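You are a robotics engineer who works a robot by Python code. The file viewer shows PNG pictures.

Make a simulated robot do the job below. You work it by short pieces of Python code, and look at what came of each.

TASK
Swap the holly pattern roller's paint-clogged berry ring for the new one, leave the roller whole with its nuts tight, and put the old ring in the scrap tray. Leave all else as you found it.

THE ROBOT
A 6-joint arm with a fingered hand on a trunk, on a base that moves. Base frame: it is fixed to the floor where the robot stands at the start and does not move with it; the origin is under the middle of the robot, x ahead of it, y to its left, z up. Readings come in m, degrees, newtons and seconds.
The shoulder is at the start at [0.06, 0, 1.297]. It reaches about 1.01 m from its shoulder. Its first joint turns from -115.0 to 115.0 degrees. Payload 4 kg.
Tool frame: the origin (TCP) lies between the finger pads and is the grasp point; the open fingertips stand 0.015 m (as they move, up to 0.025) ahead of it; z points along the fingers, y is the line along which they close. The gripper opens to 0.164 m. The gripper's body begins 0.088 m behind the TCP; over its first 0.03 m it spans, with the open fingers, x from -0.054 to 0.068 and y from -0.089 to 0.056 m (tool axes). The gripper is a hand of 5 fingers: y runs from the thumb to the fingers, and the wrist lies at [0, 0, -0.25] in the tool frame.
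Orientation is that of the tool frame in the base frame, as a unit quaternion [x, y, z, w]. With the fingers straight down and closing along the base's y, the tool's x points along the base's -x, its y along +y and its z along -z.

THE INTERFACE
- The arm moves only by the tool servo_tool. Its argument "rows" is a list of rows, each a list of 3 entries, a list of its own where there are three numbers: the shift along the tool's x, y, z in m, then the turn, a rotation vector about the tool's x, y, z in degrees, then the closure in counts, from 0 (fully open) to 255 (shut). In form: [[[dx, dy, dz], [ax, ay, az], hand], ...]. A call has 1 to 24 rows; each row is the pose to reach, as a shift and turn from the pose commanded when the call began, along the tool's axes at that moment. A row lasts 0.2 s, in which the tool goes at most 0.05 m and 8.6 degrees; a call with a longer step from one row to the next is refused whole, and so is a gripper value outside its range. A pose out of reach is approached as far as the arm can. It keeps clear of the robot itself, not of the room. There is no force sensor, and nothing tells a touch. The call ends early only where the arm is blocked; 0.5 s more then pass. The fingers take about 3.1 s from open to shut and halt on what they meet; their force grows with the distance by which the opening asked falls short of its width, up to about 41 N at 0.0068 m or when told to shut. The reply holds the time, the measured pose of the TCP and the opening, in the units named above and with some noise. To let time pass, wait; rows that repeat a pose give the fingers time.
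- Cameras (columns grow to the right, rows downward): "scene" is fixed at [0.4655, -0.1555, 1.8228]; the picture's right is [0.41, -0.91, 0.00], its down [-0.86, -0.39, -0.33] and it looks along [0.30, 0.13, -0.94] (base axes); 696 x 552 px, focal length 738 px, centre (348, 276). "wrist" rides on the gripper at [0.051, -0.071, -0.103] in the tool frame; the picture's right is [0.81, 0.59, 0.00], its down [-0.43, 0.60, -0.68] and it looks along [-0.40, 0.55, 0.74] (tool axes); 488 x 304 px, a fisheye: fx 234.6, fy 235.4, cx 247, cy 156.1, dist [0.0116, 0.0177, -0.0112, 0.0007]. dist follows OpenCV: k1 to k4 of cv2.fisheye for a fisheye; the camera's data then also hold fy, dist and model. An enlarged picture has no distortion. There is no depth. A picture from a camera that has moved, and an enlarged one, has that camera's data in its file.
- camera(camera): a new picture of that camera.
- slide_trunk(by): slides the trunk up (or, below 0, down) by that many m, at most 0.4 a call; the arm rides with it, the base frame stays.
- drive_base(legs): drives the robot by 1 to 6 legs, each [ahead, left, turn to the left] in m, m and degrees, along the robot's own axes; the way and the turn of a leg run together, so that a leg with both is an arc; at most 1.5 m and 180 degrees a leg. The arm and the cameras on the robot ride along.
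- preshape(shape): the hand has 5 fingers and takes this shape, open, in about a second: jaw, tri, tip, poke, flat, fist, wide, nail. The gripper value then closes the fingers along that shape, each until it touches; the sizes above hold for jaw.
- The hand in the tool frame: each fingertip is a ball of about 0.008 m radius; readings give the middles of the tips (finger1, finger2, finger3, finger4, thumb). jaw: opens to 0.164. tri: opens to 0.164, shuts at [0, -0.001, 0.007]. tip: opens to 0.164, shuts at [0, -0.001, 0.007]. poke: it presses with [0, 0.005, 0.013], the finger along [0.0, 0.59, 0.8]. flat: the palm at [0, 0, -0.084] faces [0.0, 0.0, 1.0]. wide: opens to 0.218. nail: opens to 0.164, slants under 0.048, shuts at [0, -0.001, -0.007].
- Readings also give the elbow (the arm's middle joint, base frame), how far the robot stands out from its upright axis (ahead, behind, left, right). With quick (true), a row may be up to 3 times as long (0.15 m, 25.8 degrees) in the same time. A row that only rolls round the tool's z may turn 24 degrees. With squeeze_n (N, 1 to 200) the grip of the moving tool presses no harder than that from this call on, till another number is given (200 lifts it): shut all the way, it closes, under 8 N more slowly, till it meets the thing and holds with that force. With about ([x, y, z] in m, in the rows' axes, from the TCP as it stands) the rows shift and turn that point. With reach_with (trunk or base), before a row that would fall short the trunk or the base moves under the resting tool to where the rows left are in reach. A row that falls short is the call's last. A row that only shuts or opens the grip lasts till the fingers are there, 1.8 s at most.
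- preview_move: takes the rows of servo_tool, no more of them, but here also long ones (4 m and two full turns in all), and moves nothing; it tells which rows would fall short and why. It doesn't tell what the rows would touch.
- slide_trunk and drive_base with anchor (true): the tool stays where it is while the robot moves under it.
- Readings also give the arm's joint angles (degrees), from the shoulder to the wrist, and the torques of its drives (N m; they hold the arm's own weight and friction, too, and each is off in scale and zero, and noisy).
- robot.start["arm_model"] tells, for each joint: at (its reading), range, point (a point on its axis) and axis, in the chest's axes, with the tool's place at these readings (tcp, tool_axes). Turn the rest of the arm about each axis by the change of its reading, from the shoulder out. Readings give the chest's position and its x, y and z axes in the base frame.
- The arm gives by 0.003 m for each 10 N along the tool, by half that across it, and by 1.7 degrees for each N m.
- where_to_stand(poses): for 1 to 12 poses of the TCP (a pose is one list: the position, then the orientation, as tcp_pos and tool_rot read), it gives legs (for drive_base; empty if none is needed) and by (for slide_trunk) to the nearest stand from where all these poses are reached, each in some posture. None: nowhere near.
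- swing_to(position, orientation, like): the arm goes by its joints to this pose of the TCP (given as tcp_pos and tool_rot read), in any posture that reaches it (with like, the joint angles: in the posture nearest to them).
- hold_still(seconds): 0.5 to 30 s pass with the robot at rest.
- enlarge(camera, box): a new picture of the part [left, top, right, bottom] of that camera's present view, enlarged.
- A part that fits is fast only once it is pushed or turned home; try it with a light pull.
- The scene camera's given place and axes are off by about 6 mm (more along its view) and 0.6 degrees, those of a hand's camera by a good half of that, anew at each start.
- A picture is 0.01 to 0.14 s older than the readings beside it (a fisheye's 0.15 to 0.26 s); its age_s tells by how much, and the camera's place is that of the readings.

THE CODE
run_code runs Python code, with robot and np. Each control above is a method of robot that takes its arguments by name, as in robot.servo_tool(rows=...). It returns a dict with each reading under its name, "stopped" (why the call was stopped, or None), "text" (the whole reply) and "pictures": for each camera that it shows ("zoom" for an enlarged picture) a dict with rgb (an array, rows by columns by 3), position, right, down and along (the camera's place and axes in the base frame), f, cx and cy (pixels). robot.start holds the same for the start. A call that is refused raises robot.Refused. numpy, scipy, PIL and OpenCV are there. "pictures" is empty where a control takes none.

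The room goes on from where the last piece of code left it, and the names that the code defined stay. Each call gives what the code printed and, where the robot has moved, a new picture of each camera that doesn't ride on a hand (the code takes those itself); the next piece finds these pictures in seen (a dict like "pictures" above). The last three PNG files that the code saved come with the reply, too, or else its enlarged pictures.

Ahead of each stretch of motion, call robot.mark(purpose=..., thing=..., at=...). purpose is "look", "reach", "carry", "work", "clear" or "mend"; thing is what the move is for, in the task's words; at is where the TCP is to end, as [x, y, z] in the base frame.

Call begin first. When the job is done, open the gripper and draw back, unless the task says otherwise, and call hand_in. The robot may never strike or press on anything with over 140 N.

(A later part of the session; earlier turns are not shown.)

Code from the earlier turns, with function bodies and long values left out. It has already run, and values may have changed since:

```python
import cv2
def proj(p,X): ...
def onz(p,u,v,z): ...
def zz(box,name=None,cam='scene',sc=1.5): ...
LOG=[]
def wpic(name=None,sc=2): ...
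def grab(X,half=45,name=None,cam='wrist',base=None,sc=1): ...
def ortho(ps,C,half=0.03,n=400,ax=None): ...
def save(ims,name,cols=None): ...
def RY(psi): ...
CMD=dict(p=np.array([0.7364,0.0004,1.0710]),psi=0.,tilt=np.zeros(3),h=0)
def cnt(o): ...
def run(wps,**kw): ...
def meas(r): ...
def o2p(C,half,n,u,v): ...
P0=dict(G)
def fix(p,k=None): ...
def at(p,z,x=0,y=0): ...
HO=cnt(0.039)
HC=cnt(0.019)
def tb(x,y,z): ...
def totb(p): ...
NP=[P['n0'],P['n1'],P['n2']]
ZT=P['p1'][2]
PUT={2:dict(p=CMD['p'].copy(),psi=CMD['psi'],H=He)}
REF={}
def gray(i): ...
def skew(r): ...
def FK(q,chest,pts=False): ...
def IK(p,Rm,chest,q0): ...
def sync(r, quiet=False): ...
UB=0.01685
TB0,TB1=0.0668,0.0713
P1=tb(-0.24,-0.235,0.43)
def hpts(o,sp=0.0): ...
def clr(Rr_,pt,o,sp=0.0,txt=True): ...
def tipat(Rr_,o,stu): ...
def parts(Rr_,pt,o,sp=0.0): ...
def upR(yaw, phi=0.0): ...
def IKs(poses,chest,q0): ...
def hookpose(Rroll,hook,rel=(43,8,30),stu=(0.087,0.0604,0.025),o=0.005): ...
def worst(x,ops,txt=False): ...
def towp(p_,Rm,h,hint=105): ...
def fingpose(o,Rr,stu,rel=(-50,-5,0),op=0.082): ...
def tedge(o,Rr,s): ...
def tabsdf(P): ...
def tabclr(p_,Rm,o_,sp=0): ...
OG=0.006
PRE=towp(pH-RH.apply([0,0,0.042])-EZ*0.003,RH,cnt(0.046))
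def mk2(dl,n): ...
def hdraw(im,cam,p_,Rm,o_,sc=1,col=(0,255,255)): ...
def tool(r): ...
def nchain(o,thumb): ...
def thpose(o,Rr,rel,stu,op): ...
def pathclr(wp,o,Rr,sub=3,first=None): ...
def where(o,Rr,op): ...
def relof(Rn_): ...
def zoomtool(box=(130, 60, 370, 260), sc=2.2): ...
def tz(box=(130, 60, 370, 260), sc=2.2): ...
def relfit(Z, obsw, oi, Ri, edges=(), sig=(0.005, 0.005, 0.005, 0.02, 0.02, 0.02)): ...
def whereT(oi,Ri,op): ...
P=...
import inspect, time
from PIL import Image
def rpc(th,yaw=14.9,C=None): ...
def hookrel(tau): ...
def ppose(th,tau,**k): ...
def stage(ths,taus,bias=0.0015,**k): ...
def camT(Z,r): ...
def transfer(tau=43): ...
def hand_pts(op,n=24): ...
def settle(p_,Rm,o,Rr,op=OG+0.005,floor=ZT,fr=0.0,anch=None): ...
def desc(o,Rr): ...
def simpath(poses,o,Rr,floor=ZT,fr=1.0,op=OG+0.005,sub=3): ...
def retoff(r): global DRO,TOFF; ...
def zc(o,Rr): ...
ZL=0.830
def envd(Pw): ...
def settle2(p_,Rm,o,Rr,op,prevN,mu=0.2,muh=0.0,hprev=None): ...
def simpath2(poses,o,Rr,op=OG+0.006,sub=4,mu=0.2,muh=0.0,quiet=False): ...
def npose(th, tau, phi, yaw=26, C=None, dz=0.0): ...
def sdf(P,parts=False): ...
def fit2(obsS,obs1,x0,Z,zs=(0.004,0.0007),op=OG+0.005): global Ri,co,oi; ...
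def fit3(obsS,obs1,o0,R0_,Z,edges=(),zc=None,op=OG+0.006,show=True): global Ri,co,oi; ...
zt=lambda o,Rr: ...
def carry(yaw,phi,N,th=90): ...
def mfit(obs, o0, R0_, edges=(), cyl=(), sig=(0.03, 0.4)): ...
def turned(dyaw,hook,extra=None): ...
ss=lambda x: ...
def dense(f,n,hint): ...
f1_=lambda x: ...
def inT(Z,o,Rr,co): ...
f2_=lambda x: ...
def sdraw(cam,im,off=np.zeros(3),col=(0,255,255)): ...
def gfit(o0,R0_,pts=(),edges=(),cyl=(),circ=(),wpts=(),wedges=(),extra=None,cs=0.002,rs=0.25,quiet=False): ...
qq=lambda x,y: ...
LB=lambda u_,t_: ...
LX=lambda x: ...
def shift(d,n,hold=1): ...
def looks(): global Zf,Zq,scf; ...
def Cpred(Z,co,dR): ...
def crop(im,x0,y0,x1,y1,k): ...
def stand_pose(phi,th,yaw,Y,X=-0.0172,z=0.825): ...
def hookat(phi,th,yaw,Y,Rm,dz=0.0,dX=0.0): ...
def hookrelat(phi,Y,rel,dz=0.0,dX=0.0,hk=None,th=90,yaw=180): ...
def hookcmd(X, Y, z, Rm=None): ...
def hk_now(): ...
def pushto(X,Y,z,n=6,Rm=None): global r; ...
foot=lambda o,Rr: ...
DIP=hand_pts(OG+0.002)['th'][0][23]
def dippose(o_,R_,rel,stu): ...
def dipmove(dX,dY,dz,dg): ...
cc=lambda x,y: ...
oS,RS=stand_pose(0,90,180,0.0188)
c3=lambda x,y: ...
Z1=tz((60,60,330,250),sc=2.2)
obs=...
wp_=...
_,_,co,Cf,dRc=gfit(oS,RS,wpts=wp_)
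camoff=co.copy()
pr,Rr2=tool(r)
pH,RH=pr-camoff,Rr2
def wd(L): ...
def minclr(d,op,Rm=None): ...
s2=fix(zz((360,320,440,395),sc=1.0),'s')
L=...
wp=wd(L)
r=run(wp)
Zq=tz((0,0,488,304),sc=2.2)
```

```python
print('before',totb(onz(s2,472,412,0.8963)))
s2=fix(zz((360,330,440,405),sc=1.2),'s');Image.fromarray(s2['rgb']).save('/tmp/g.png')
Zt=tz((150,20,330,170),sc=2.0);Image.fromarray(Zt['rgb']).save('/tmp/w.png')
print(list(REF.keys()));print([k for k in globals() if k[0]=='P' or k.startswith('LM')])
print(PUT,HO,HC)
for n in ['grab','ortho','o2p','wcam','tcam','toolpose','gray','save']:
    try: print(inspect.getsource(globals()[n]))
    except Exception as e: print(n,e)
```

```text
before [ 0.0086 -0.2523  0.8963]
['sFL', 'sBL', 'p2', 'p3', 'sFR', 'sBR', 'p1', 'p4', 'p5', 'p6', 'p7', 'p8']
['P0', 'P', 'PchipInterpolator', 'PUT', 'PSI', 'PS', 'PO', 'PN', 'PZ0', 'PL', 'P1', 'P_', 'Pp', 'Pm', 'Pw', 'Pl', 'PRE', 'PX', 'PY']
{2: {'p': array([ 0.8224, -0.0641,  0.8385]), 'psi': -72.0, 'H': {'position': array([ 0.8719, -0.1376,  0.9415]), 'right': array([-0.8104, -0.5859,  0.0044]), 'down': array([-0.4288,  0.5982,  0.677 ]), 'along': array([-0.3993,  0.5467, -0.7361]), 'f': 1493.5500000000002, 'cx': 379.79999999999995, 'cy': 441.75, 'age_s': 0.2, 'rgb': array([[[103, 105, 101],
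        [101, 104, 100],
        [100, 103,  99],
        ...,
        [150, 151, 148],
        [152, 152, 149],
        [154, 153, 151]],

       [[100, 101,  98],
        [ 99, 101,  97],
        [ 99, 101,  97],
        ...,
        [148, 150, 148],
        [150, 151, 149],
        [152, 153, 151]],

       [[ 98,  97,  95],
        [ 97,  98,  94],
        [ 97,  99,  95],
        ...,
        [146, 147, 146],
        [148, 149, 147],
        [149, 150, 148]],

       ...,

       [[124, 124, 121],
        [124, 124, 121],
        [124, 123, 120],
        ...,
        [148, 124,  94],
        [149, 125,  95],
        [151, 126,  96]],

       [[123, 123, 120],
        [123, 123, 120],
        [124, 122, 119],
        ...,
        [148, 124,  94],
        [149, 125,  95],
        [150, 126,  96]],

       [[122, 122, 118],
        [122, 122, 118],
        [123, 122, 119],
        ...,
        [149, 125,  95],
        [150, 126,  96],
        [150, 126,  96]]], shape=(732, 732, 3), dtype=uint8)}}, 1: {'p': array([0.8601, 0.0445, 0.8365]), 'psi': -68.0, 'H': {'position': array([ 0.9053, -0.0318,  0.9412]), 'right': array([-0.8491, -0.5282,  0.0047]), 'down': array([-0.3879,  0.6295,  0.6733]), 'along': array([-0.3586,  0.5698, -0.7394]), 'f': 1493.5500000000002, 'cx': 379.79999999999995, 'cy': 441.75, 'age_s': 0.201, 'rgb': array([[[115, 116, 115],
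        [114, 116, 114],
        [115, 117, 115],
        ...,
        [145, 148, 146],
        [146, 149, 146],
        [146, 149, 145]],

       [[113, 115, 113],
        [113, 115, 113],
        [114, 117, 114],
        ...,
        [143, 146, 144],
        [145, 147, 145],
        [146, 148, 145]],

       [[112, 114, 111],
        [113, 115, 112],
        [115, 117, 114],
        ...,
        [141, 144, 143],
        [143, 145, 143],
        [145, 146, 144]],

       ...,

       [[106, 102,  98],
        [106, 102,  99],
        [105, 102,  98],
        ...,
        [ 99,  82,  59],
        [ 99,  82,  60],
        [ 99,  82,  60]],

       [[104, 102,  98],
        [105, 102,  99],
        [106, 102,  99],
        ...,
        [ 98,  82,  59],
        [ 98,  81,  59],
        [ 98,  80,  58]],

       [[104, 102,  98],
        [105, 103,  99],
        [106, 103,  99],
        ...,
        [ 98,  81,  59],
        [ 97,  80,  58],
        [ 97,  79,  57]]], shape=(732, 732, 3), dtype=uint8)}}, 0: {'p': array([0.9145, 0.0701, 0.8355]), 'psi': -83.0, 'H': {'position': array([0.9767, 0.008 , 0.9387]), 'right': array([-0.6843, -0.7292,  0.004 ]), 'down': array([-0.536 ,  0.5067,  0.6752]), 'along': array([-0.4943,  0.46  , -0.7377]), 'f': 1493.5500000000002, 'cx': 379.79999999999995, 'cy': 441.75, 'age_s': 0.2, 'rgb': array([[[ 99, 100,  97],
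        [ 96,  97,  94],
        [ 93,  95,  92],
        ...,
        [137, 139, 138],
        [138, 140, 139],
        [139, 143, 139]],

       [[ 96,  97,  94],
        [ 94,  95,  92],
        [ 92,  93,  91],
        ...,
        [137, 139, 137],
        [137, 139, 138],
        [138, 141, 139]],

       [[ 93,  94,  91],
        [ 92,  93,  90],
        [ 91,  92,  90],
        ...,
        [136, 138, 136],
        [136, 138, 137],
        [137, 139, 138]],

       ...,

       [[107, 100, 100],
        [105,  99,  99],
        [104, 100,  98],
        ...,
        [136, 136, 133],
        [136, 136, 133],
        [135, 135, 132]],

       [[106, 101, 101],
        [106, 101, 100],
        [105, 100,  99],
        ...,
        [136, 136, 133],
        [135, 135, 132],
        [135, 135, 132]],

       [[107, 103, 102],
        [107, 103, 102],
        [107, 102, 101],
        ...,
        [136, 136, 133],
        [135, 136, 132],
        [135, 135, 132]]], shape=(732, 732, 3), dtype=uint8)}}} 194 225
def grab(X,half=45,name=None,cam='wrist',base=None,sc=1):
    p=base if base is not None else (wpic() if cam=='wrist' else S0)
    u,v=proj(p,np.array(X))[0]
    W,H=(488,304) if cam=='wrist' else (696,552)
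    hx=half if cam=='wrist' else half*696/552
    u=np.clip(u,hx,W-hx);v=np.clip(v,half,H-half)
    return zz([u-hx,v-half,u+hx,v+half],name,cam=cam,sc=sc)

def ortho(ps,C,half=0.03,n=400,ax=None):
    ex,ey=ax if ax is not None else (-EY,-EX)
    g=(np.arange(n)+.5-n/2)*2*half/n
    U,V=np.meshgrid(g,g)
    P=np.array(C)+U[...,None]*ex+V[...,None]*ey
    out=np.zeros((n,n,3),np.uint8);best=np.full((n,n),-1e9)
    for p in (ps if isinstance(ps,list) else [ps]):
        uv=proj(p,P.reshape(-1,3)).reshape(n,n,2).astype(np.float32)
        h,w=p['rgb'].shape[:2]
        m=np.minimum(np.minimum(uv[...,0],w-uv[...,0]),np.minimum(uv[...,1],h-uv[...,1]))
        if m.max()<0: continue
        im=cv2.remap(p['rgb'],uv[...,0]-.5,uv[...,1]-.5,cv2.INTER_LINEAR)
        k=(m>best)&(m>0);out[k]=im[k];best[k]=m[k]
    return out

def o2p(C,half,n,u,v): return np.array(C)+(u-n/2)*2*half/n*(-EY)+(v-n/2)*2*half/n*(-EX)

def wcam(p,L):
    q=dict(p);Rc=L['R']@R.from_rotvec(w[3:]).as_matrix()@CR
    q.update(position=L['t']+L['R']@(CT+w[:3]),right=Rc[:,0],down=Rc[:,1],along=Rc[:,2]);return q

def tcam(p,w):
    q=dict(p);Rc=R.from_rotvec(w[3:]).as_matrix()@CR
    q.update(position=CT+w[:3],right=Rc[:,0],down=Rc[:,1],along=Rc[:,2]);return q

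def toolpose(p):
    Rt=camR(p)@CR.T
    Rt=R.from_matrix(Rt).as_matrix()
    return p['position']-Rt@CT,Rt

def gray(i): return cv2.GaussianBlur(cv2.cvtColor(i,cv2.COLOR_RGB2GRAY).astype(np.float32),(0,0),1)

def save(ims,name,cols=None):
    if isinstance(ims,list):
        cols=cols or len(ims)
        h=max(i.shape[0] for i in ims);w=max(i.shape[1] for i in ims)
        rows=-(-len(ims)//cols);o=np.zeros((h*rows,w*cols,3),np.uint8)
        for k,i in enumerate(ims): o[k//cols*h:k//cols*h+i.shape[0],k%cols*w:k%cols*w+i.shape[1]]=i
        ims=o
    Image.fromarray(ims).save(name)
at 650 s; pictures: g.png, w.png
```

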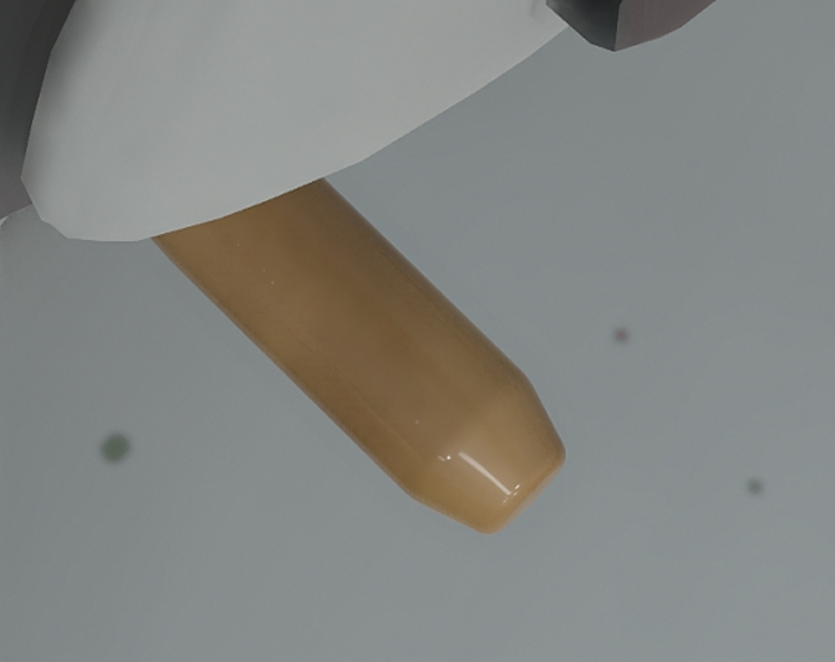

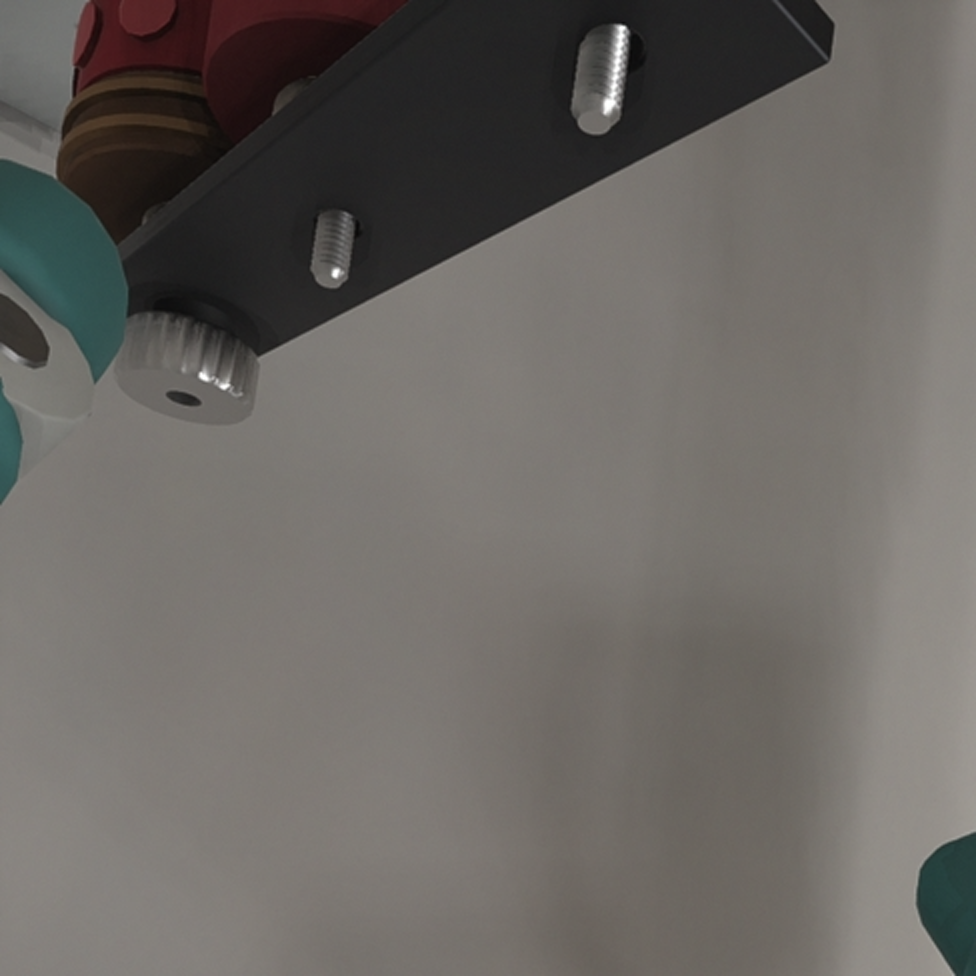

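```python
print('handle tip',totb(onz(s2,528,495,0.8963)))
import types
for k,v in list(globals().items()):
    if isinstance(v,dict) and not k.startswith('_') and len(v)<40 and any(x in v for x in ('sFL','p2','p1')): print(k,{a:(np.round(b,4).tolist() if np.size(b)<8 else type(b)) for a,b in v.items()})
print(np.shape(P0),np.shape(P1),type(PRE))
save([cv2.resize(REF[g],None,fx=3,fy=3) for g in REF],'/tmp/g.png',cols=6)
for l in LOG:
    if 250<l['time_s']<378: print(l['time_s'],l['cmd']['p'].round(4),round(float(l['cmd']['psi']),1),np.round(l['cmd']['tilt'],1),int(l['cmd']['h']),((np.array(l['tcp_pos'])-l['cmd']['p'])*1000).round(1),l['opening'],l['joint angles'][6],l['joint torques'][6],skew(l)[0].mean().round(1),l['shape'])
```

```text
handle tip [-0.0047 -0.2569  0.8963]
P0 {'sFL': [0.7218, 0.1279, 0.835], 'sFR': [0.6595, -0.0499, 0.835], 'sBR': [0.7309, -0.0749, 0.835], 'sBL': [0.7931, 0.103, 0.835], 'p1': [0.7578, -0.1358, 0.835], 'p2': [0.8502, 0.1154, 0.835], 'p3': [0.7904, 0.1751, 0.835], 'p4': [0.9137, 0.1059, 0.835], 'p5': [0.8146, -0.1461, 0.835], 'p6': [0.6527, -0.0983, 0.835], 'n0': [0.7478, 0.0825, 0.985], 'n1': [0.7305, 0.0331, 0.985], 'n2': [0.7106, -0.0237, 0.985]}
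REF {'sFL': <class 'numpy.ndarray'>, 'sBL': <class 'numpy.ndarray'>, 'p2': <class 'numpy.ndarray'>, 'p3': <class 'numpy.ndarray'>, 'sFR': <class 'numpy.ndarray'>, 'sBR': <class 'numpy.ndarray'>, 'p1': <class 'numpy.ndarray'>, 'p4': <class 'numpy.ndarray'>, 'p5': <class 'numpy.ndarray'>, 'p6': <class 'numpy.ndarray'>, 'p7': <class 'numpy.ndarray'>, 'p8': <class 'numpy.ndarray'>}
() (3,) <class 'tuple'>
251.7 [ 0.7761 -0.0661  1.0358] 106.6 [-21.6   1.4   0. ] 188 [-1.2 -1.6  0.6] 0.0446 43.8 0.08 0.2 tri
255.9 [ 0.697  -0.3229  0.895 ] 92.0 [-9.6 -2.8  0. ] 188 [-1.9 -0.7  1. ] 0.0422 -10.7 0.01 -0.5 tri
257.4 [ 0.697  -0.3229  0.8585] 92.0 [-9.6 -2.8  0. ] 188 [-2.7 -0.7  3.1] 0.0444 -6.8 0.08 -0.6 tri
259.0 [ 0.697  -0.3229  0.8585] 92.0 [-9.6 -2.8  0. ] 149 [-2.2 -1.   1.9] 0.0685 -6.6 0.06 0.1 tri
264.8 [0.8717 0.1646 0.875 ] 19.1 [0. 0. 0.] 143 [-0.3 -2.   0.6] 0.0721 -55.8 0.09 -0.1 tri
267.5 [0.8712 0.1641 0.838 ] 19.1 [0. 0. 0.] 187 [-1.6 -2.3 -0.5] 0.0524 -55.7 0.06 0.2 tri
272.3 [0.7553 0.0832 1.005 ] 116.6 [0. 0. 0.] 187 [-1.4 -0.3  0.6] 0.0518 36.7 0.05 0.1 tri
274.6 [0.7558 0.0842 0.974 ] 116.6 [0. 0. 0.] 187 [-0.5 -2.2  0.1] 0.0517 36.7 0.02 0.1 tri
276.9 [0.7555 0.0839 0.8955] 116.6 [0. 0. 0.] 187 [-0.8 -1.7  1.9] 0.0515 37.2 0.0 0.1 tri
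278.5 [0.7555 0.0839 0.8955] 116.6 [0. 0. 0.] 143 [ 0.3 -0.3  0.4] 0.0719 37.0 0.02 0.0 tri
282.1 [ 0.8775 -0.0228  0.8545] 116.6 [0. 0. 0.] 143 [-3.5 -2.6  0.7] 0.072 24.3 0.04 0.2 tri
284.4 [ 0.8803 -0.0221  0.8545] 116.6 [0. 0. 0.] 185 [-3.5 -2.7 -0.8] 0.0522 24.4 0.1 0.6 tri
288.2 [0.755  0.0831 1.019 ] 116.6 [0. 0. 0.] 185 [ 1.  -0.9  0.2] 0.0523 36.4 0.02 -0.1 tri
290.5 [0.755  0.0831 0.985 ] 116.6 [0. 0. 0.] 185 [-0.1 -1.   2.3] 0.0511 36.4 0.02 0.1 tri
293.4 [0.755  0.0831 0.94  ] 116.6 [0. 0. 0.] 185 [-0.5 -1.6  2.9] 0.049 36.4 0.06 0.1 tri
296.0 [0.7561 0.0836 0.9078] 116.6 [0. 0. 0.] 185 [-1.7 -0.5  2.3] 0.0477 36.6 0.02 0.0 tri
297.7 [0.7561 0.0836 0.9078] 116.6 [0. 0. 0.] 143 [-0.3 -0.6  0.6] 0.0712 36.6 0.04 0.1 tri
302.6 [ 0.8367 -0.1589  0.852 ] 121.1 [0. 0. 0.] 168 [-2.2 -1.2  0.1] 0.056 15.0 0.11 -0.5 tri
304.9 [ 0.8364 -0.1586  0.8345] 121.1 [0. 0. 0.] 210 [-1.6 -0.8  0.5] 0.0366 15.0 0.04 0.2 tri
309.2 [0.7401 0.0284 0.9895] 109.1 [0. 0. 0.] 210 [-0.1  0.3  1.1] 0.0352 22.8 0.01 -0.3 tri
310.4 [0.7389 0.0266 0.987 ] 109.1 [-0.7  0.2  0. ] 210 [-1.7 -1.1 -0.3] 0.0345 23.8 0.11 -0.7 tri
312.2 [0.7388 0.027  0.9785] 109.7 [-0.7  0.2  0. ] 210 [-1.6 -2.   1.2] 0.0342 24.4 -0.02 -0.5 tri
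313.6 [0.7388 0.027  0.9708] 109.7 [-0.7  0.2  0. ] 210 [-0.9 -1.2  1.3] 0.0342 24.5 0.05 -2.2 tri
315.3 [0.7388 0.027  0.9708] 109.7 [-0.7  0.2  0. ] 165 [-0.8 -1.2  1.4] 0.0569 24.4 0.06 0.3 tri
316.6 [0.7563 0.0316 1.025 ] 109.7 [0. 0. 0.] 115 [ 0.1 -0.3  0.4] 0.0852 23.5 0.08 0.1 tri
321.5 [0.9145 0.0701 0.856 ] -83.0 [0. 0. 0.] 194 [-0.4  0.2 -1.1] 0.0385 -166.7 0.07 0.3 jaw
323.8 [0.9152 0.0686 0.8362] -83.0 [0. 0. 0.] 225 [-0.9 -1.3  0.7] 0.0251 -166.9 0.08 -0.5 jaw
326.7 [0.7555 0.0832 1.018 ] -83.0 [0. 0. 0.] 225 [-1.6 -1.7  1.9] 0.0239 -163.3 0.1 1.0 jaw
327.7 [0.7555 0.0821 0.9975] -83.0 [0. 0. 0.] 225 [-1.  -1.1 -0.1] 0.0238 -163.3 0.03 1.0 jaw
328.6 [0.7566 0.0806 0.9905] -83.0 [0. 0. 0.] 225 [-0.3 -1.1  2.9] 0.0238 -163.5 0.02 2.1 jaw
332.4 [0.7571 0.0811 0.9895] 245.0 [0. 0. 0.] 225 [-0.6 -0.   0. ] 0.0231 164.6 0.05 1.1 jaw
336.8 [0.7555 0.0829 0.9892] -81.5 [0. 0. 0.] 225 [-0.5 -1.3 -0.8] 0.0246 -161.2 0.09 -1.1 jaw
341.1 [0.7555 0.0829 0.9892] 245.0 [0. 0. 0.] 225 [-2.6 -1.1 -1.1] 0.0238 164.8 0.11 1.6 jaw
345.7 [0.7555 0.0829 0.9883] -81.5 [0. 0. 0.] 225 [-2.7 -1.2  0.5] 0.0243 -161.6 0.05 0.5 jaw
349.3 [0.7555 0.0829 0.9883] 245.0 [0. 0. 0.] 225 [-1.5 -1.9  1. ] 0.0253 164.5 0.03 1.5 jaw
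353.7 [0.7555 0.0829 0.9871] -81.5 [0. 0. 0.] 225 [-1.9 -0.7  0.6] 0.0239 -161.3 0.06 -0.4 jaw
357.3 [0.7555 0.0829 0.9871] 245.0 [0. 0. 0.] 225 [-1.7 -0.3  0.3] 0.0256 164.5 0.05 0.2 jaw
361.7 [0.7555 0.0829 0.9862] -81.5 [0. 0. 0.] 225 [ 0.3 -1.3  1.6] 0.0256 -161.6 0.11 0.5 jaw
365.3 [0.7555 0.0829 0.9862] 245.0 [0. 0. 0.] 225 [ 0.3 -1.3  1.5] 0.0255 164.8 0.06 0.1 jaw
369.8 [0.7555 0.0829 0.9859] -81.5 [0. 0. 0.] 225 [ 0.  -0.9  2.2] 0.0259 -161.7 0.09 -0.7 jaw
370.9 [0.7555 0.0829 0.9859] -11.5 [0. 0. 0.] 225 [-0.2 -1.   1.4] 0.0267 -91.3 0.06 0.6 jaw
371.8 [0.7555 0.0829 0.9859] 58.5 [0. 0. 0.] 225 [-1.7 -0.7  0.5] 0.0267 -21.7 0.07 0.2 jaw
372.9 [0.7555 0.0829 0.9859] 128.5 [0. 0. 0.] 225 [-1.3 -0.3  0.2] 0.0263 48.0 0.09 -9.0 jaw
374.0 [0.7555 0.0829 0.9859] 198.5 [0. 0. 0.] 225 [ 0.1 -1.4  0.4] 0.0259 117.5 0.32 -2.0 jaw
377.5 [0.7555 0.0829 0.9859] 198.5 [0. 0. 0.] 225 [-295.9   -1.3    0.1] 0.0201 118.0 -0.01 0.9 jaw
at 650 s; pictures: g.png
```

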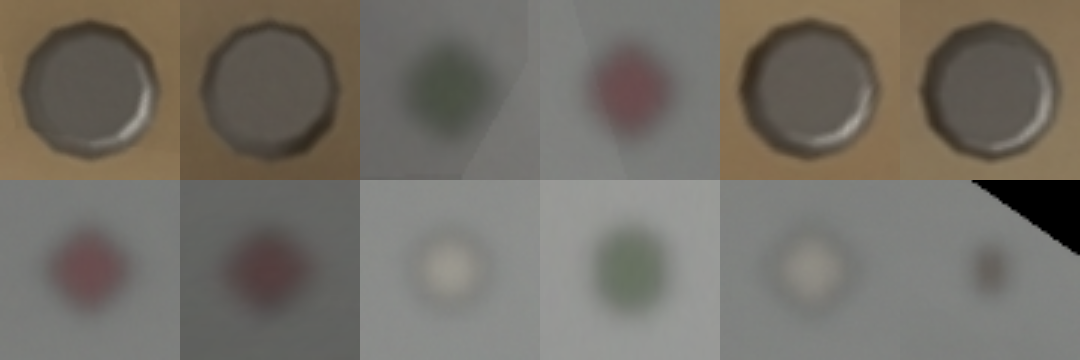

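```python
for l in LOG:
    if l['time_s']<150: print(l['time_s'],l['cmd']['p'].round(4),round(float(l['cmd']['psi']),1),int(l['cmd']['h']),((np.array(l['tcp_pos'])-l['cmd']['p'])*1000).round(1),l['opening'],l['joint angles'][6],l['joint torques'][6],skew(l)[0].mean().round(1),skew(l)[1].mean().round(1),l['shape'])
```

```text
Traceback (most recent call last):
  File "code290", line 3, in <module>
    if l['time_s']<150: print(l['time_s'],l['cmd']['p'].round(4),round(float(l['cmd']['psi']),1),int(l['cmd']['h']),((np.array(l['tcp_pos'])-l['cmd']['p'])*1000).round(1),l['opening'],l['joint angles'][6],l['joint torques'][6],skew(l)[0].mean().round(1),skew(l)[1].mean().round(1),l['shape'])
                                          ~^^^^^^^
KeyError: 'cmd'
at 650 s; pictures: none, as the robot has not moved
```

```python
for l in LOG:
    if l['time_s']<150:
        c=l.get('cmd')
        print(l['time_s'],np.round(l['tcp_pos'],4) if c is None else c['p'].round(4),None if c is None else (round(float(c['psi']),1),int(c['h'])),l['opening'],l['joint angles'][6],l['joint torques'][6],'skew',skew(l)[0].mean().round(1),'z',skew(l)[1].mean().round(1),l['shape'])
```

```text
2.4 [0.736  0.0011 1.0709] None 0.1642 -89.9 0.05 skew -0.0 z 6.9 jaw
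4.3 [ 0.7273 -0.0081  1.0607] (86.0, 66) 0.1159 -5.4 0.07 skew -0.3 z 6.3 jaw
5.6 [ 0.7181 -0.0165  1.0503] (172.0, 132) 0.0829 79.8 0.08 skew -0.3 z 6.4 jaw
6.9 [ 0.709 -0.025  1.04 ] (258.0, 199) 0.0386 164.4 0.03 skew -0.7 z 7.3 jaw
8.9 [ 0.7177 -0.022   1.004 ] (258.0, 191) 0.042 164.9 0.06 skew -0.1 z 6.5 jaw
10.9 [ 0.7177 -0.0231  0.9863] (258.0, 227) 0.0277 164.6 0.06 skew 0.1 z 4.5 jaw
11.9 [ 0.7177 -0.0231  0.9863] (235.5, 227) 0.0291 142.7 -0.01 skew 1.6 z 3.7 jaw
13.9 [ 0.7177 -0.0231  0.9863] (78.0, 227) 0.0279 -15.1 0.11 skew -1.6 z 4.5 jaw
15.9 [ 0.7187 -0.0231  0.9868] (-72.0, 227) 0.0284 -164.3 0.08 skew 0.2 z 4.2 jaw
17.5 [ 0.7187 -0.0231  0.9868] (-72.0, 198) 0.0353 -164.4 0.08 skew -0.4 z 5.7 jaw
22.9 [ 0.7187 -0.0231  0.9873] (256.0, 225) 0.0251 162.6 0.01 skew 1.6 z 5.3 jaw
28.1 [ 0.7187 -0.0231  0.9873] (-72.0, 194) 0.0386 -164.4 0.08 skew -0.0 z 6.7 jaw
32.5 [ 0.7187 -0.0231  0.9879] (254.5, 225) 0.0236 161.9 0.05 skew 0.6 z 6.0 jaw
37.1 [ 0.7187 -0.0231  0.9879] (-72.0, 194) 0.0395 -165.0 0.02 skew -0.7 z 6.5 jaw
41.9 [ 0.7187 -0.0231  0.9888] (254.5, 225) 0.0259 162.2 0.11 skew -0.7 z 5.7 jaw
46.4 [ 0.7187 -0.0231  0.9888] (-72.0, 194) 0.0396 -164.8 0.03 skew -0.7 z 6.4 jaw
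48.6 [ 0.7187 -0.0231  0.9888] (-72.0, 225) 0.027 -164.7 0.07 skew 0.7 z 5.4 jaw
49.5 [ 0.7187 -0.0231  0.9918] (-72.0, 225) 0.0269 -164.6 0.09 skew 0.7 z 5.4 jaw
53.8 [ 0.7187 -0.0231  0.9897] (254.5, 225) 0.026 161.7 0.07 skew 0.6 z 5.2 jaw
58.0 [ 0.7187 -0.0231  0.9897] (-72.0, 225) 0.0253 -165.2 0.03 skew 0.2 z 5.3 jaw
63.0 [ 0.7187 -0.0231  0.9906] (254.5, 225) 0.0229 161.4 0.04 skew -0.9 z 5.9 jaw
67.2 [ 0.7187 -0.0231  0.9906] (-72.0, 225) 0.0219 -164.6 0.0 skew -1.7 z 4.3 jaw
71.7 [ 0.7187 -0.0231  0.9915] (254.5, 225) 0.0232 161.0 0.01 skew 0.3 z 5.9 jaw
75.3 [ 0.7187 -0.0231  0.9915] (-72.0, 225) 0.0235 -164.3 0.12 skew 0.3 z 5.7 jaw
76.4 [ 0.7187 -0.0231  0.9955] (-72.0, 225) 0.0235 -164.3 0.08 skew -0.4 z 5.8 jaw
79.0 [ 0.8224 -0.0641  0.865 ] (-72.0, 225) 0.0235 -168.6 0.08 skew 0.6 z 5.7 jaw
80.5 [ 0.8224 -0.0641  0.8385] (-72.0, 225) 0.0235 -168.6 0.05 skew 0.0 z 5.7 jaw
82.1 [ 0.8224 -0.0641  0.8385] (-72.0, 194) 0.0393 -168.6 0.06 skew 0.2 z 5.9 jaw
86.2 [0.7382 0.0335 1.002 ] (250.0, 198) 0.0378 164.2 0.01 skew 0.2 z 6.0 jaw
88.9 [0.7382 0.0338 0.9868] (250.0, 225) 0.026 163.8 0.05 skew 0.7 z 4.7 jaw
89.8 [0.7382 0.0338 0.9868] (244.0, 225) 0.0264 157.8 0.08 skew 1.9 z 4.8 jaw
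90.6 [0.7382 0.0338 0.9868] (228.0, 225) 0.0263 142.4 0.02 skew -0.2 z 5.2 jaw
93.8 [0.7382 0.0338 0.9868] (-68.0, 225) 0.0249 -153.6 0.09 skew 0.1 z 5.6 jaw
99.0 [0.7382 0.0338 0.9875] (248.5, 225) 0.0264 162.8 0.06 skew 0.7 z 5.5 jaw
102.9 [0.7382 0.0338 0.9875] (-68.0, 225) 0.0264 -153.2 0.0 skew 1.4 z 5.3 jaw
107.4 [0.7382 0.0338 0.9882] (248.5, 225) 0.024 162.9 0.05 skew -0.1 z 5.4 jaw
111.2 [0.7382 0.0338 0.9882] (-68.0, 225) 0.0246 -154.0 0.07 skew -0.3 z 5.0 jaw
115.7 [0.7382 0.0338 0.9889] (248.5, 225) 0.0238 163.2 0.1 skew 0.8 z 5.3 jaw
119.4 [0.7382 0.0338 0.9889] (-68.0, 225) 0.0231 -153.8 0.11 skew 0.2 z 5.5 jaw
123.9 [0.7382 0.0338 0.9896] (248.5, 225) 0.0241 162.4 0.02 skew -0.3 z 6.1 jaw
127.4 [0.7382 0.0338 0.9896] (-68.0, 225) 0.0259 -154.2 0.09 skew 0.5 z 5.5 jaw
128.4 [0.7382 0.0338 0.9936] (-68.0, 225) 0.0241 -154.2 0.04 skew 0.7 z 4.6 jaw
132.7 [0.7382 0.0338 0.9896] (248.5, 225) 0.0228 162.3 0.0 skew 0.1 z 5.8 jaw
136.0 [0.7382 0.0338 0.9904] (-68.0, 225) 0.0232 -153.6 0.1 skew 0.8 z 6.0 jaw
136.6 [0.7382 0.0338 0.9934] (-68.0, 225) 0.0231 -153.2 0.11 skew 0.4 z 4.0 jaw
137.3 [0.7382 0.0338 0.9964] (-68.0, 225) 0.023 -153.2 0.0 skew 0.4 z 4.0 jaw
140.4 [0.8601 0.0445 0.8365] (-68.0, 225) 0.0227 -153.2 0.07 skew 0.5 z 4.7 jaw
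142.0 [0.8601 0.0445 0.8365] (-68.0, 194) 0.0395 -153.2 0.06 skew -0.3 z 6.4 jaw
146.2 [0.7555 0.0832 1.002 ] (245.0, 194) 0.0403 164.9 0.01 skew -0.5 z 6.3 jaw
149.3 [0.7555 0.0832 0.9858] (245.0, 225) 0.025 164.8 0.11 skew 0.2 z 4.7 jaw
at 650 s; pictures: none, as the robot has not moved
```

```python
chn=np.array(r['chest position']);print(chn,r['robot x, y, heading'])
N1=tb(0.1124,-0.0032,0.8345);N2=tb(0.1206,-0.1121,0.8345);print(N1,N2)
for ch in (chn,chn-[0,0,0.14]):
    for nm,p_,psi in (('hover',at(N1,1.06),-68),('nut1',at(N1,0.836),-68),('post1',at(NP[1],0.99),-68),('post1',at(NP[1],0.99),250),('nut2',at(N2,0.836),-72),('post2',at(NP[2],0.99),-72),('post2',at(NP[2],0.99),256)):
        print(nm,IK(p_,RY(psi),ch,[0,50,0,100,0,30,psi-85]))
qa=np.array(r['joint angles']);qb=IK(at(N1,1.07),RY(-68),chn,[0,50,0,100,0,30,-150])[0]
H_=hpts(0.1)
for f_ in np.linspace(0,1,11):
    T_,Rt,pts_=FK(qa+(qb-qa)*f_,chn,True);allp=np.vstack([Rt.apply(q_)+T_ for q_,_ in H_.values()]+[Rt.apply([[0.051,-0.071,-0.103]])+T_]);tt=np.array([totb(p_) for p_ in allp])
    print(round(f_,1),totb(T_).round(3),'min z %.3f max X %.3f max Y %.3f'%(tt[:,2].min(),tt[:,0].max(),tt[:,1].max()),'wrist',totb(pts_[4]).round(3))
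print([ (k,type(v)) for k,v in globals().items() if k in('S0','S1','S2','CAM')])
```

```text
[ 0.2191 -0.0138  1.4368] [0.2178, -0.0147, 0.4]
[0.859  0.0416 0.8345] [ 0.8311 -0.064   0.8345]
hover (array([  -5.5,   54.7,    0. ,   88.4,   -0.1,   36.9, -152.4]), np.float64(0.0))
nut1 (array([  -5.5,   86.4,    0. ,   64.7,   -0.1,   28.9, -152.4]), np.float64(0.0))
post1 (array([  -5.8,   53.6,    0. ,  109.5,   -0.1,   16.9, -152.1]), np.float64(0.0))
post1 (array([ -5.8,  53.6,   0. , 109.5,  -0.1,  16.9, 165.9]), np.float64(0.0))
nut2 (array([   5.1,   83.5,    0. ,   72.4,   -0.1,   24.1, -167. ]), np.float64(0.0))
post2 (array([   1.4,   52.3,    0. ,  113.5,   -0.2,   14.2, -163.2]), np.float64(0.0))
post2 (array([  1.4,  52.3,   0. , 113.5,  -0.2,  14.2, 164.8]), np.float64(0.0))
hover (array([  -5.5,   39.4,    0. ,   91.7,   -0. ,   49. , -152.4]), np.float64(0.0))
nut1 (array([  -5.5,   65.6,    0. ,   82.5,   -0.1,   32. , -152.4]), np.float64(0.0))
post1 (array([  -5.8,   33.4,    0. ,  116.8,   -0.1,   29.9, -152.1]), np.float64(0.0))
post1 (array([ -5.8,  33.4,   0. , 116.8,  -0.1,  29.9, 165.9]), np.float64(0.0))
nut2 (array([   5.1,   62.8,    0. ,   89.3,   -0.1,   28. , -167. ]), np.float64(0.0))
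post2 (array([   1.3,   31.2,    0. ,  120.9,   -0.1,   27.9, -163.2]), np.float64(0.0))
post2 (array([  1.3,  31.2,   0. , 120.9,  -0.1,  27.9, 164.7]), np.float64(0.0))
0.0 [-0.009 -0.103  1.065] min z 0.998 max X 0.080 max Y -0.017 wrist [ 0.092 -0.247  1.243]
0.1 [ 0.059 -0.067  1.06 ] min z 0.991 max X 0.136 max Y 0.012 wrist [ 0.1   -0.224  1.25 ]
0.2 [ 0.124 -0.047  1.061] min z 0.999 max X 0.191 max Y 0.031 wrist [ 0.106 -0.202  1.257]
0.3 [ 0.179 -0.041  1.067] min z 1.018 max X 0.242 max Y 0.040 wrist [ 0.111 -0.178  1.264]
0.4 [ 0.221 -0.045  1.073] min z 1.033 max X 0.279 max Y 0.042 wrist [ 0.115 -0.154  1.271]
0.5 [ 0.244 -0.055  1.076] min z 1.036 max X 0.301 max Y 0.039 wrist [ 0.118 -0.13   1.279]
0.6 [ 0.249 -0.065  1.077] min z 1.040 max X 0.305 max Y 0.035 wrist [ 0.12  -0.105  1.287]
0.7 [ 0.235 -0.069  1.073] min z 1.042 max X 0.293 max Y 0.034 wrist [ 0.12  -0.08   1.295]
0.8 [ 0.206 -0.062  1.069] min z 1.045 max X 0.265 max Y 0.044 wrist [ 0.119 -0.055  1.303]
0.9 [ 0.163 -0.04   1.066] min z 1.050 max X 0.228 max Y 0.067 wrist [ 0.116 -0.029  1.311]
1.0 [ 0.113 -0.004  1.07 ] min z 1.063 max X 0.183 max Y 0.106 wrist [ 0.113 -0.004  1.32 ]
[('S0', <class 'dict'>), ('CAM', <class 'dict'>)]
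at 650 s; pictures: none, as the robot has not moved
```

```python
full=fix(robot.camera(camera='scene')['pictures']['scene'],'s');print('table back corner',totb(onz(full,372,13,ZT)))
pe=tb(0.05,-0.01,1.19);qb=IK(pe,RY(-68),chn,[0,50,0,100,0,30,-150])[0];print(qb)
for f_ in np.linspace(0,1,11):
    T_,Rt,pts_=FK(qa+(qb-qa)*f_,chn,True);allp=np.vstack([Rt.apply(q_)+T_ for q_,_ in H_.values()]+[Rt.apply([[0.051,-0.071,-0.103]])+T_]);tt=np.array([totb(p_) for p_ in allp])
    print(round(f_,1),totb(T_).round(3),'min z %.3f'%tt[:,2].min(),tt[tt[:,2].argmin()].round(3),'max X %.3f max Y %.3f'%(tt[:,0].max(),tt[:,1].max()),'elbow',pts_[2].round(3))
```

```text
table back corner [0.4256 0.2097 0.8184]
[  -7.7   32.9    0.   104.8   -0.1   42.3 -150.2]
0.0 [-0.009 -0.103  1.065] min z 0.998 [-0.005 -0.199  0.998] max X 0.080 max Y -0.017 elbow [ 0.576 -0.118  1.599]
0.1 [ 0.058 -0.067  1.071] min z 1.003 [ 0.076 -0.16   1.003] max X 0.134 max Y 0.013 elbow [ 0.574 -0.102  1.612]
0.2 [ 0.121 -0.046  1.085] min z 1.025 [ 0.149 -0.143  1.025] max X 0.188 max Y 0.032 elbow [ 0.57  -0.087  1.625]
0.3 [ 0.173 -0.039  1.105] min z 1.058 [ 0.205 -0.142  1.058] max X 0.235 max Y 0.042 elbow [ 0.565 -0.071  1.637]
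0.4 [ 0.209 -0.044  1.125] min z 1.084 [ 0.17  -0.063  1.084] max X 0.268 max Y 0.043 elbow [ 0.559 -0.057  1.649]
0.5 [ 0.227 -0.055  1.142] min z 1.101 [ 0.189 -0.076  1.101] max X 0.283 max Y 0.039 elbow [ 0.552 -0.042  1.661]
0.6 [ 0.224 -0.066  1.154] min z 1.117 [ 0.185 -0.089  1.117] max X 0.280 max Y 0.034 elbow [ 0.543 -0.029  1.672]
0.7 [ 0.203 -0.071  1.163] min z 1.131 [ 0.16  -0.096  1.131] max X 0.259 max Y 0.032 elbow [ 0.534 -0.017  1.683]
0.8 [ 0.164 -0.064  1.168] min z 1.144 [ 0.117 -0.092  1.144] max X 0.223 max Y 0.040 elbow [ 0.523 -0.005  1.693]
0.9 [ 0.112 -0.044  1.176] min z 1.159 [ 0.071 -0.005  1.159] max X 0.176 max Y 0.062 elbow [0.512 0.006 1.703]
1.0 [ 0.05 -0.01  1.19] min z 1.184 [ 0.001 -0.042  1.184] max X 0.121 max Y 0.099 elbow [0.499 0.015 1.713]
at 650 s; pictures: none, as the robot has not moved
```

```python
import inspect
S=robot.camera(camera='scene')['pictures']['scene']
Image.fromarray(cv2.resize(S['rgb'],None,fx=1.6,fy=1.6,interpolation=cv2.INTER_CUBIC)).save('s.png')
z=grab([0.77,0.0,0.9],70,'z.png',cam='scene',sc=1.4)
```

```text
at 650 s; pictures: s.png, z.png
```

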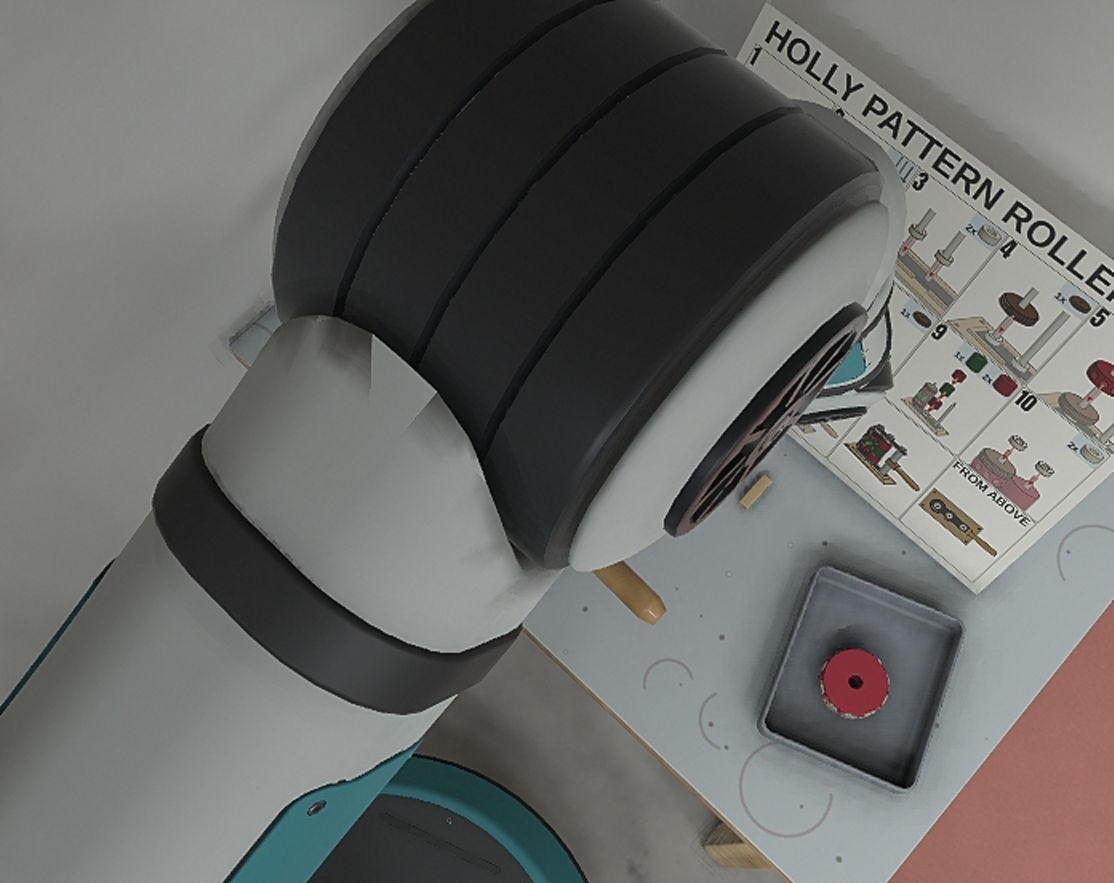

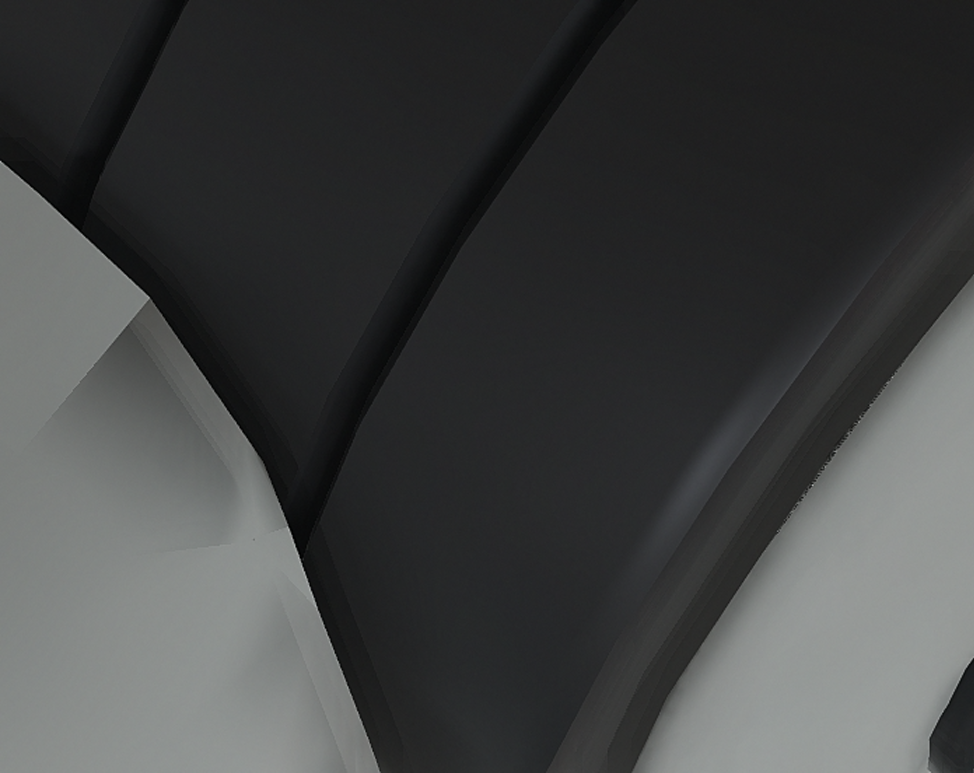

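```python
robot.mark(purpose='reach',thing='nut 1 on the table',at=[0.8601,0.0445,0.836])
tgt=tb(0.05,-0.01,1.19)
r=robot.swing_to(position=[float(x) for x in tgt],orientation=[float(x) for x in RY(-68).as_quat()],like=[-7.7,32.9,0,104.8,0,42.3,-150.2])
CMD.update(p=tgt.copy(),psi=-68.,tilt=np.zeros(3))
sync(r);meas(r)
wpic('w.png')
```

```text
None t 656.6 tcp [0.7989, 0.0547, 1.1901] drot [-0.16  0.03  0.02] base [0.2178, -0.0147, 0.4] chest [0.2192, -0.0126, 1.4369] [-7.2, 32.6, 0.0, 105.1, 0.1, 42.3, -150.6]
t 656.6 cmd [0.7978 0.0556 1.19  ] -68.0 dp mm [ 1.1 -0.9  0.1] drot [-0.16  0.03  0.02] open 0.1398 j7 -150.6 tq [-0.37, -20.3, -0.21, -7.26, -0.18, -0.03, 0.08]
at 657 s; pictures: scene, w.png
```

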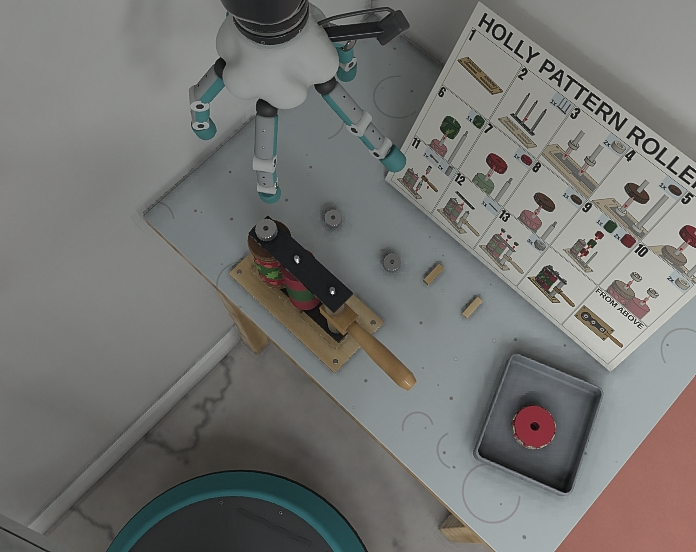

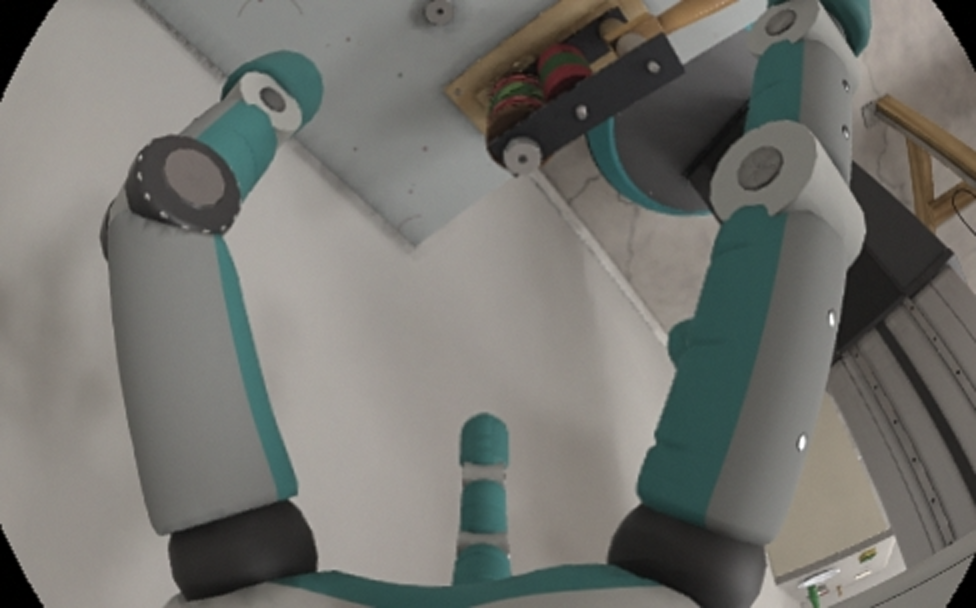

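```python
ZS=fix(zz([220,190,420,390],None,sc=1.5),'s')
im=ZS['rgb'].copy()
for X in [at(NP[0],0.9842),at(NP[1],0.9765),at(NP[2],0.9765),N1,N2]:
    u,v=proj(ZS,X)[0];cv2.drawMarker(im,(int(u),int(v)),(0,255,255),cv2.MARKER_CROSS,10,1)
save(im,'z.png')
ims=[]
for X in [at(NP[0],0.9842),at(NP[1],0.9765),at(NP[2],0.9765),N1,N2]:
    p=fix(grab(X,46,cam='scene'),'s');i=ortho(p,X,0.02,300);cv2.drawMarker(i,(150,150),(0,255,255),cv2.MARKER_CROSS,10,1);ims.append(i)
save(ims,'o.png',3)
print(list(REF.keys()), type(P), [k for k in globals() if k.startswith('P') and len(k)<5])
```

```text
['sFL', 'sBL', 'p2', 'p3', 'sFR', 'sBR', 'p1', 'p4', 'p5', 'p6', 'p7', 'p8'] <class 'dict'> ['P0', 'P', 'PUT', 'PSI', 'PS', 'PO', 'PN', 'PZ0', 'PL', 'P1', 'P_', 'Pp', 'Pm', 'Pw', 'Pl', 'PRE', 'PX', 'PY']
at 657 s; pictures: z.png, o.png
```

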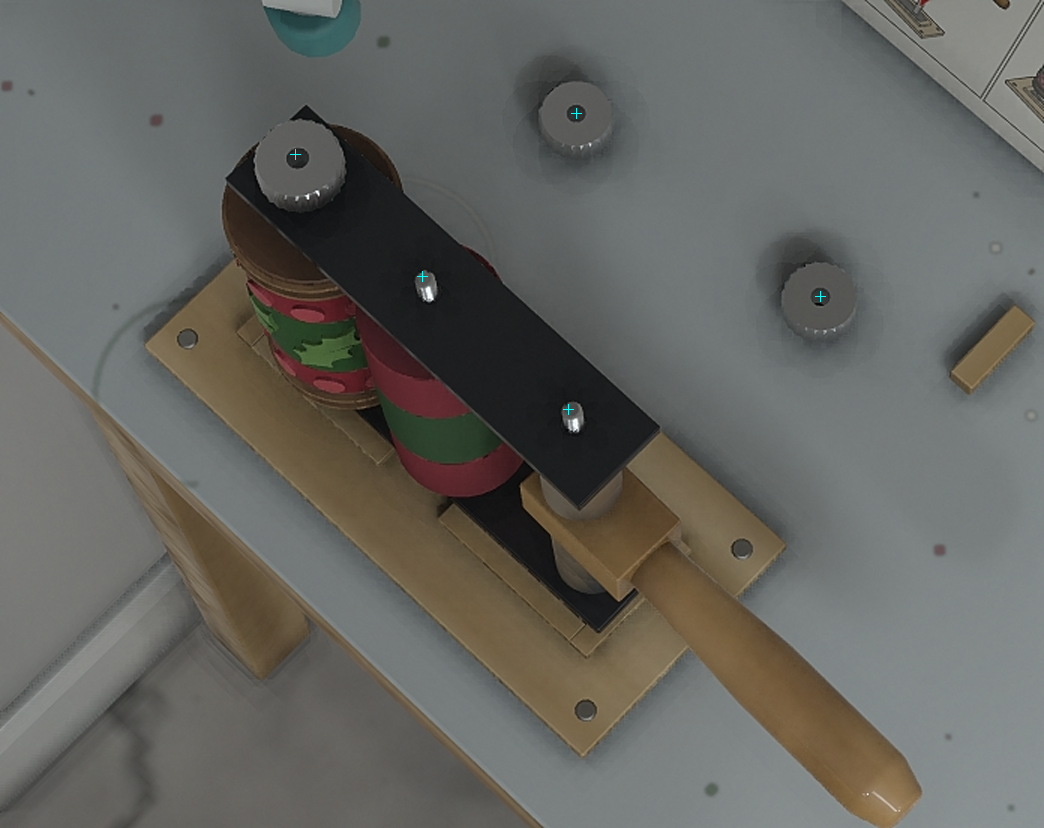

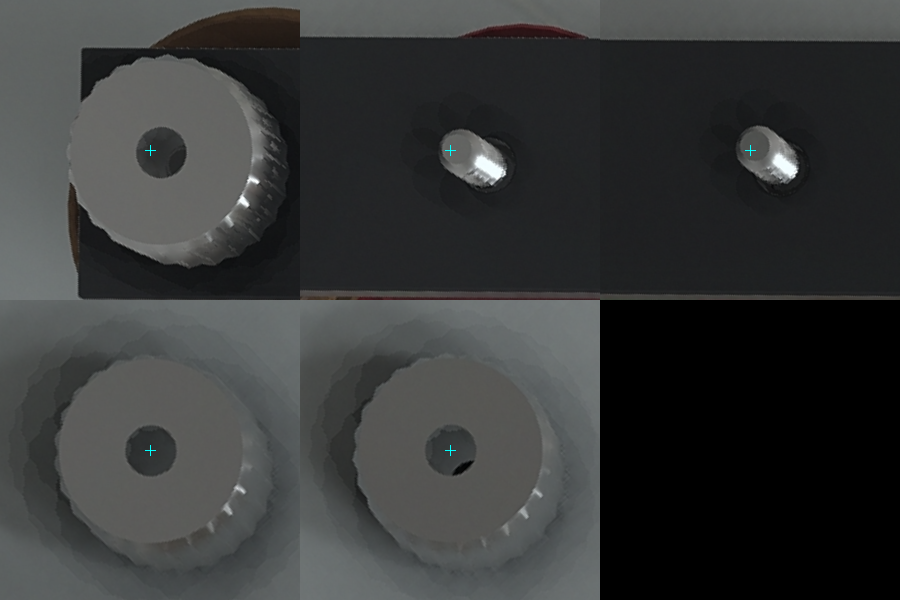

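```python
Sraw=robot.camera(camera='scene')['pictures']['scene'];Sf=fix(Sraw,'s')
PLM={};ims=[]
for g in REF:
    if g not in P0: continue
    u,v=proj(Sraw,P0[g])[0];zz_=0.826 if g[0]=='s' else ZT
    X=onz(Sf,u,v,zz_)
    p=fix(grab(X,46,cam='scene'),'s');im=ortho(p,X,0.0096,120)
    m=cv2.matchTemplate(gray(im),gray(REF[g]),cv2.TM_CCOEFF_NORMED);j,i=np.unravel_index(m.argmax(),m.shape)
    X2=o2p(X,.0096,120,i+30,j+30);PLM[g]=X2
    print(g,round(float(m.max()),2),X2.round(4),totb(X2).round(4))
    ims.append(np.hstack([cv2.resize(ortho(p,X2,0.0048,60),None,fx=2,fy=2),cv2.resize(REF[g],None,fx=2,fy=2)]))
save(ims,'o.png',4)
print(P.keys())
```

```text
sFL 0.95 [0.7297 0.1303 0.826 ] [-0.0388  0.0382  0.826 ]
sBL 0.3 [0.797  0.1055 0.826 ] [0.0329 0.0369 0.826 ]
p2 0.91 [0.8622 0.1197 0.8184] [0.0898 0.0717 0.8184]
p3 0.98 [0.8012 0.1808 0.8184] [0.0121 0.1093 0.8184]
sFR 0.93 [ 0.6674 -0.0502  0.826 ] [-0.0386 -0.1527  0.826 ]
sBR 0.96 [ 0.7396 -0.0749  0.826 ] [ 0.0378 -0.1524  0.826 ]
p1 0.99 [ 0.7691 -0.1358  0.8184] [ 0.0856 -0.2003  0.8184]
p4 1.0 [0.927  0.1105 0.8184] [0.154  0.0842 0.8184]
p5 0.98 [ 0.8266 -0.1461  0.8184] [ 0.1433 -0.1912  0.8184]
p6 1.0 [ 0.6619 -0.0984  0.8184] [-0.0279 -0.2     0.8184]
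dict_keys([('f1', 'pat'), ('f1', 'ink'), ('f1', 'w0'), ('f1', 'w1'), ('f1', 'tube'), ('f1', 'top'), ('f1', 'bot'), ('f1', 'nut0'), ('f1', 'st1'), ('f1', 'st2'), ('f1', 'blk'), ('f1', 'han'), ('f2', 'pat'), ('f2', 'ink'), ('f2', 'w0'), ('f2', 'w1'), ('f2', 'tube'), ('f2', 'top'), ('f2', 'bot'), ('f2', 'nut0'), ('f2', 'st1'), ('f2', 'st2'), ('f2', 'blk'), ('f2', 'han'), ('f3', 'pat'), ('f3', 'ink'), ('f3', 'w0'), ('f3', 'w1'), ('f3', 'tube'), ('f3', 'top'), ('f3', 'bot'), ('f3', 'nut0'), ('f3', 'st1'), ('f3', 'st2'), ('f3', 'blk'), ('f3', 'han'), ('f4', 'pat'), ('f4', 'ink'), ('f4', 'w0'), ('f4', 'w1'), ('f4', 'tube'), ('f4', 'top'), ('f4', 'bot'), ('f4', 'nut0'), ('f4', 'st1'), ('f4', 'st2'), ('f4', 'blk'), ('f4', 'han'), ('th', 'pat'), ('th', 'ink'), ('th', 'w0'), ('th', 'w1'), ('th', 'tube'), ('th', 'top'), ('th', 'bot'), ('th', 'nut0'), ('th', 'st1'), ('th', 'st2'), ('th', 'blk'), ('th', 'han')])
at 657 s; pictures: o.png
```

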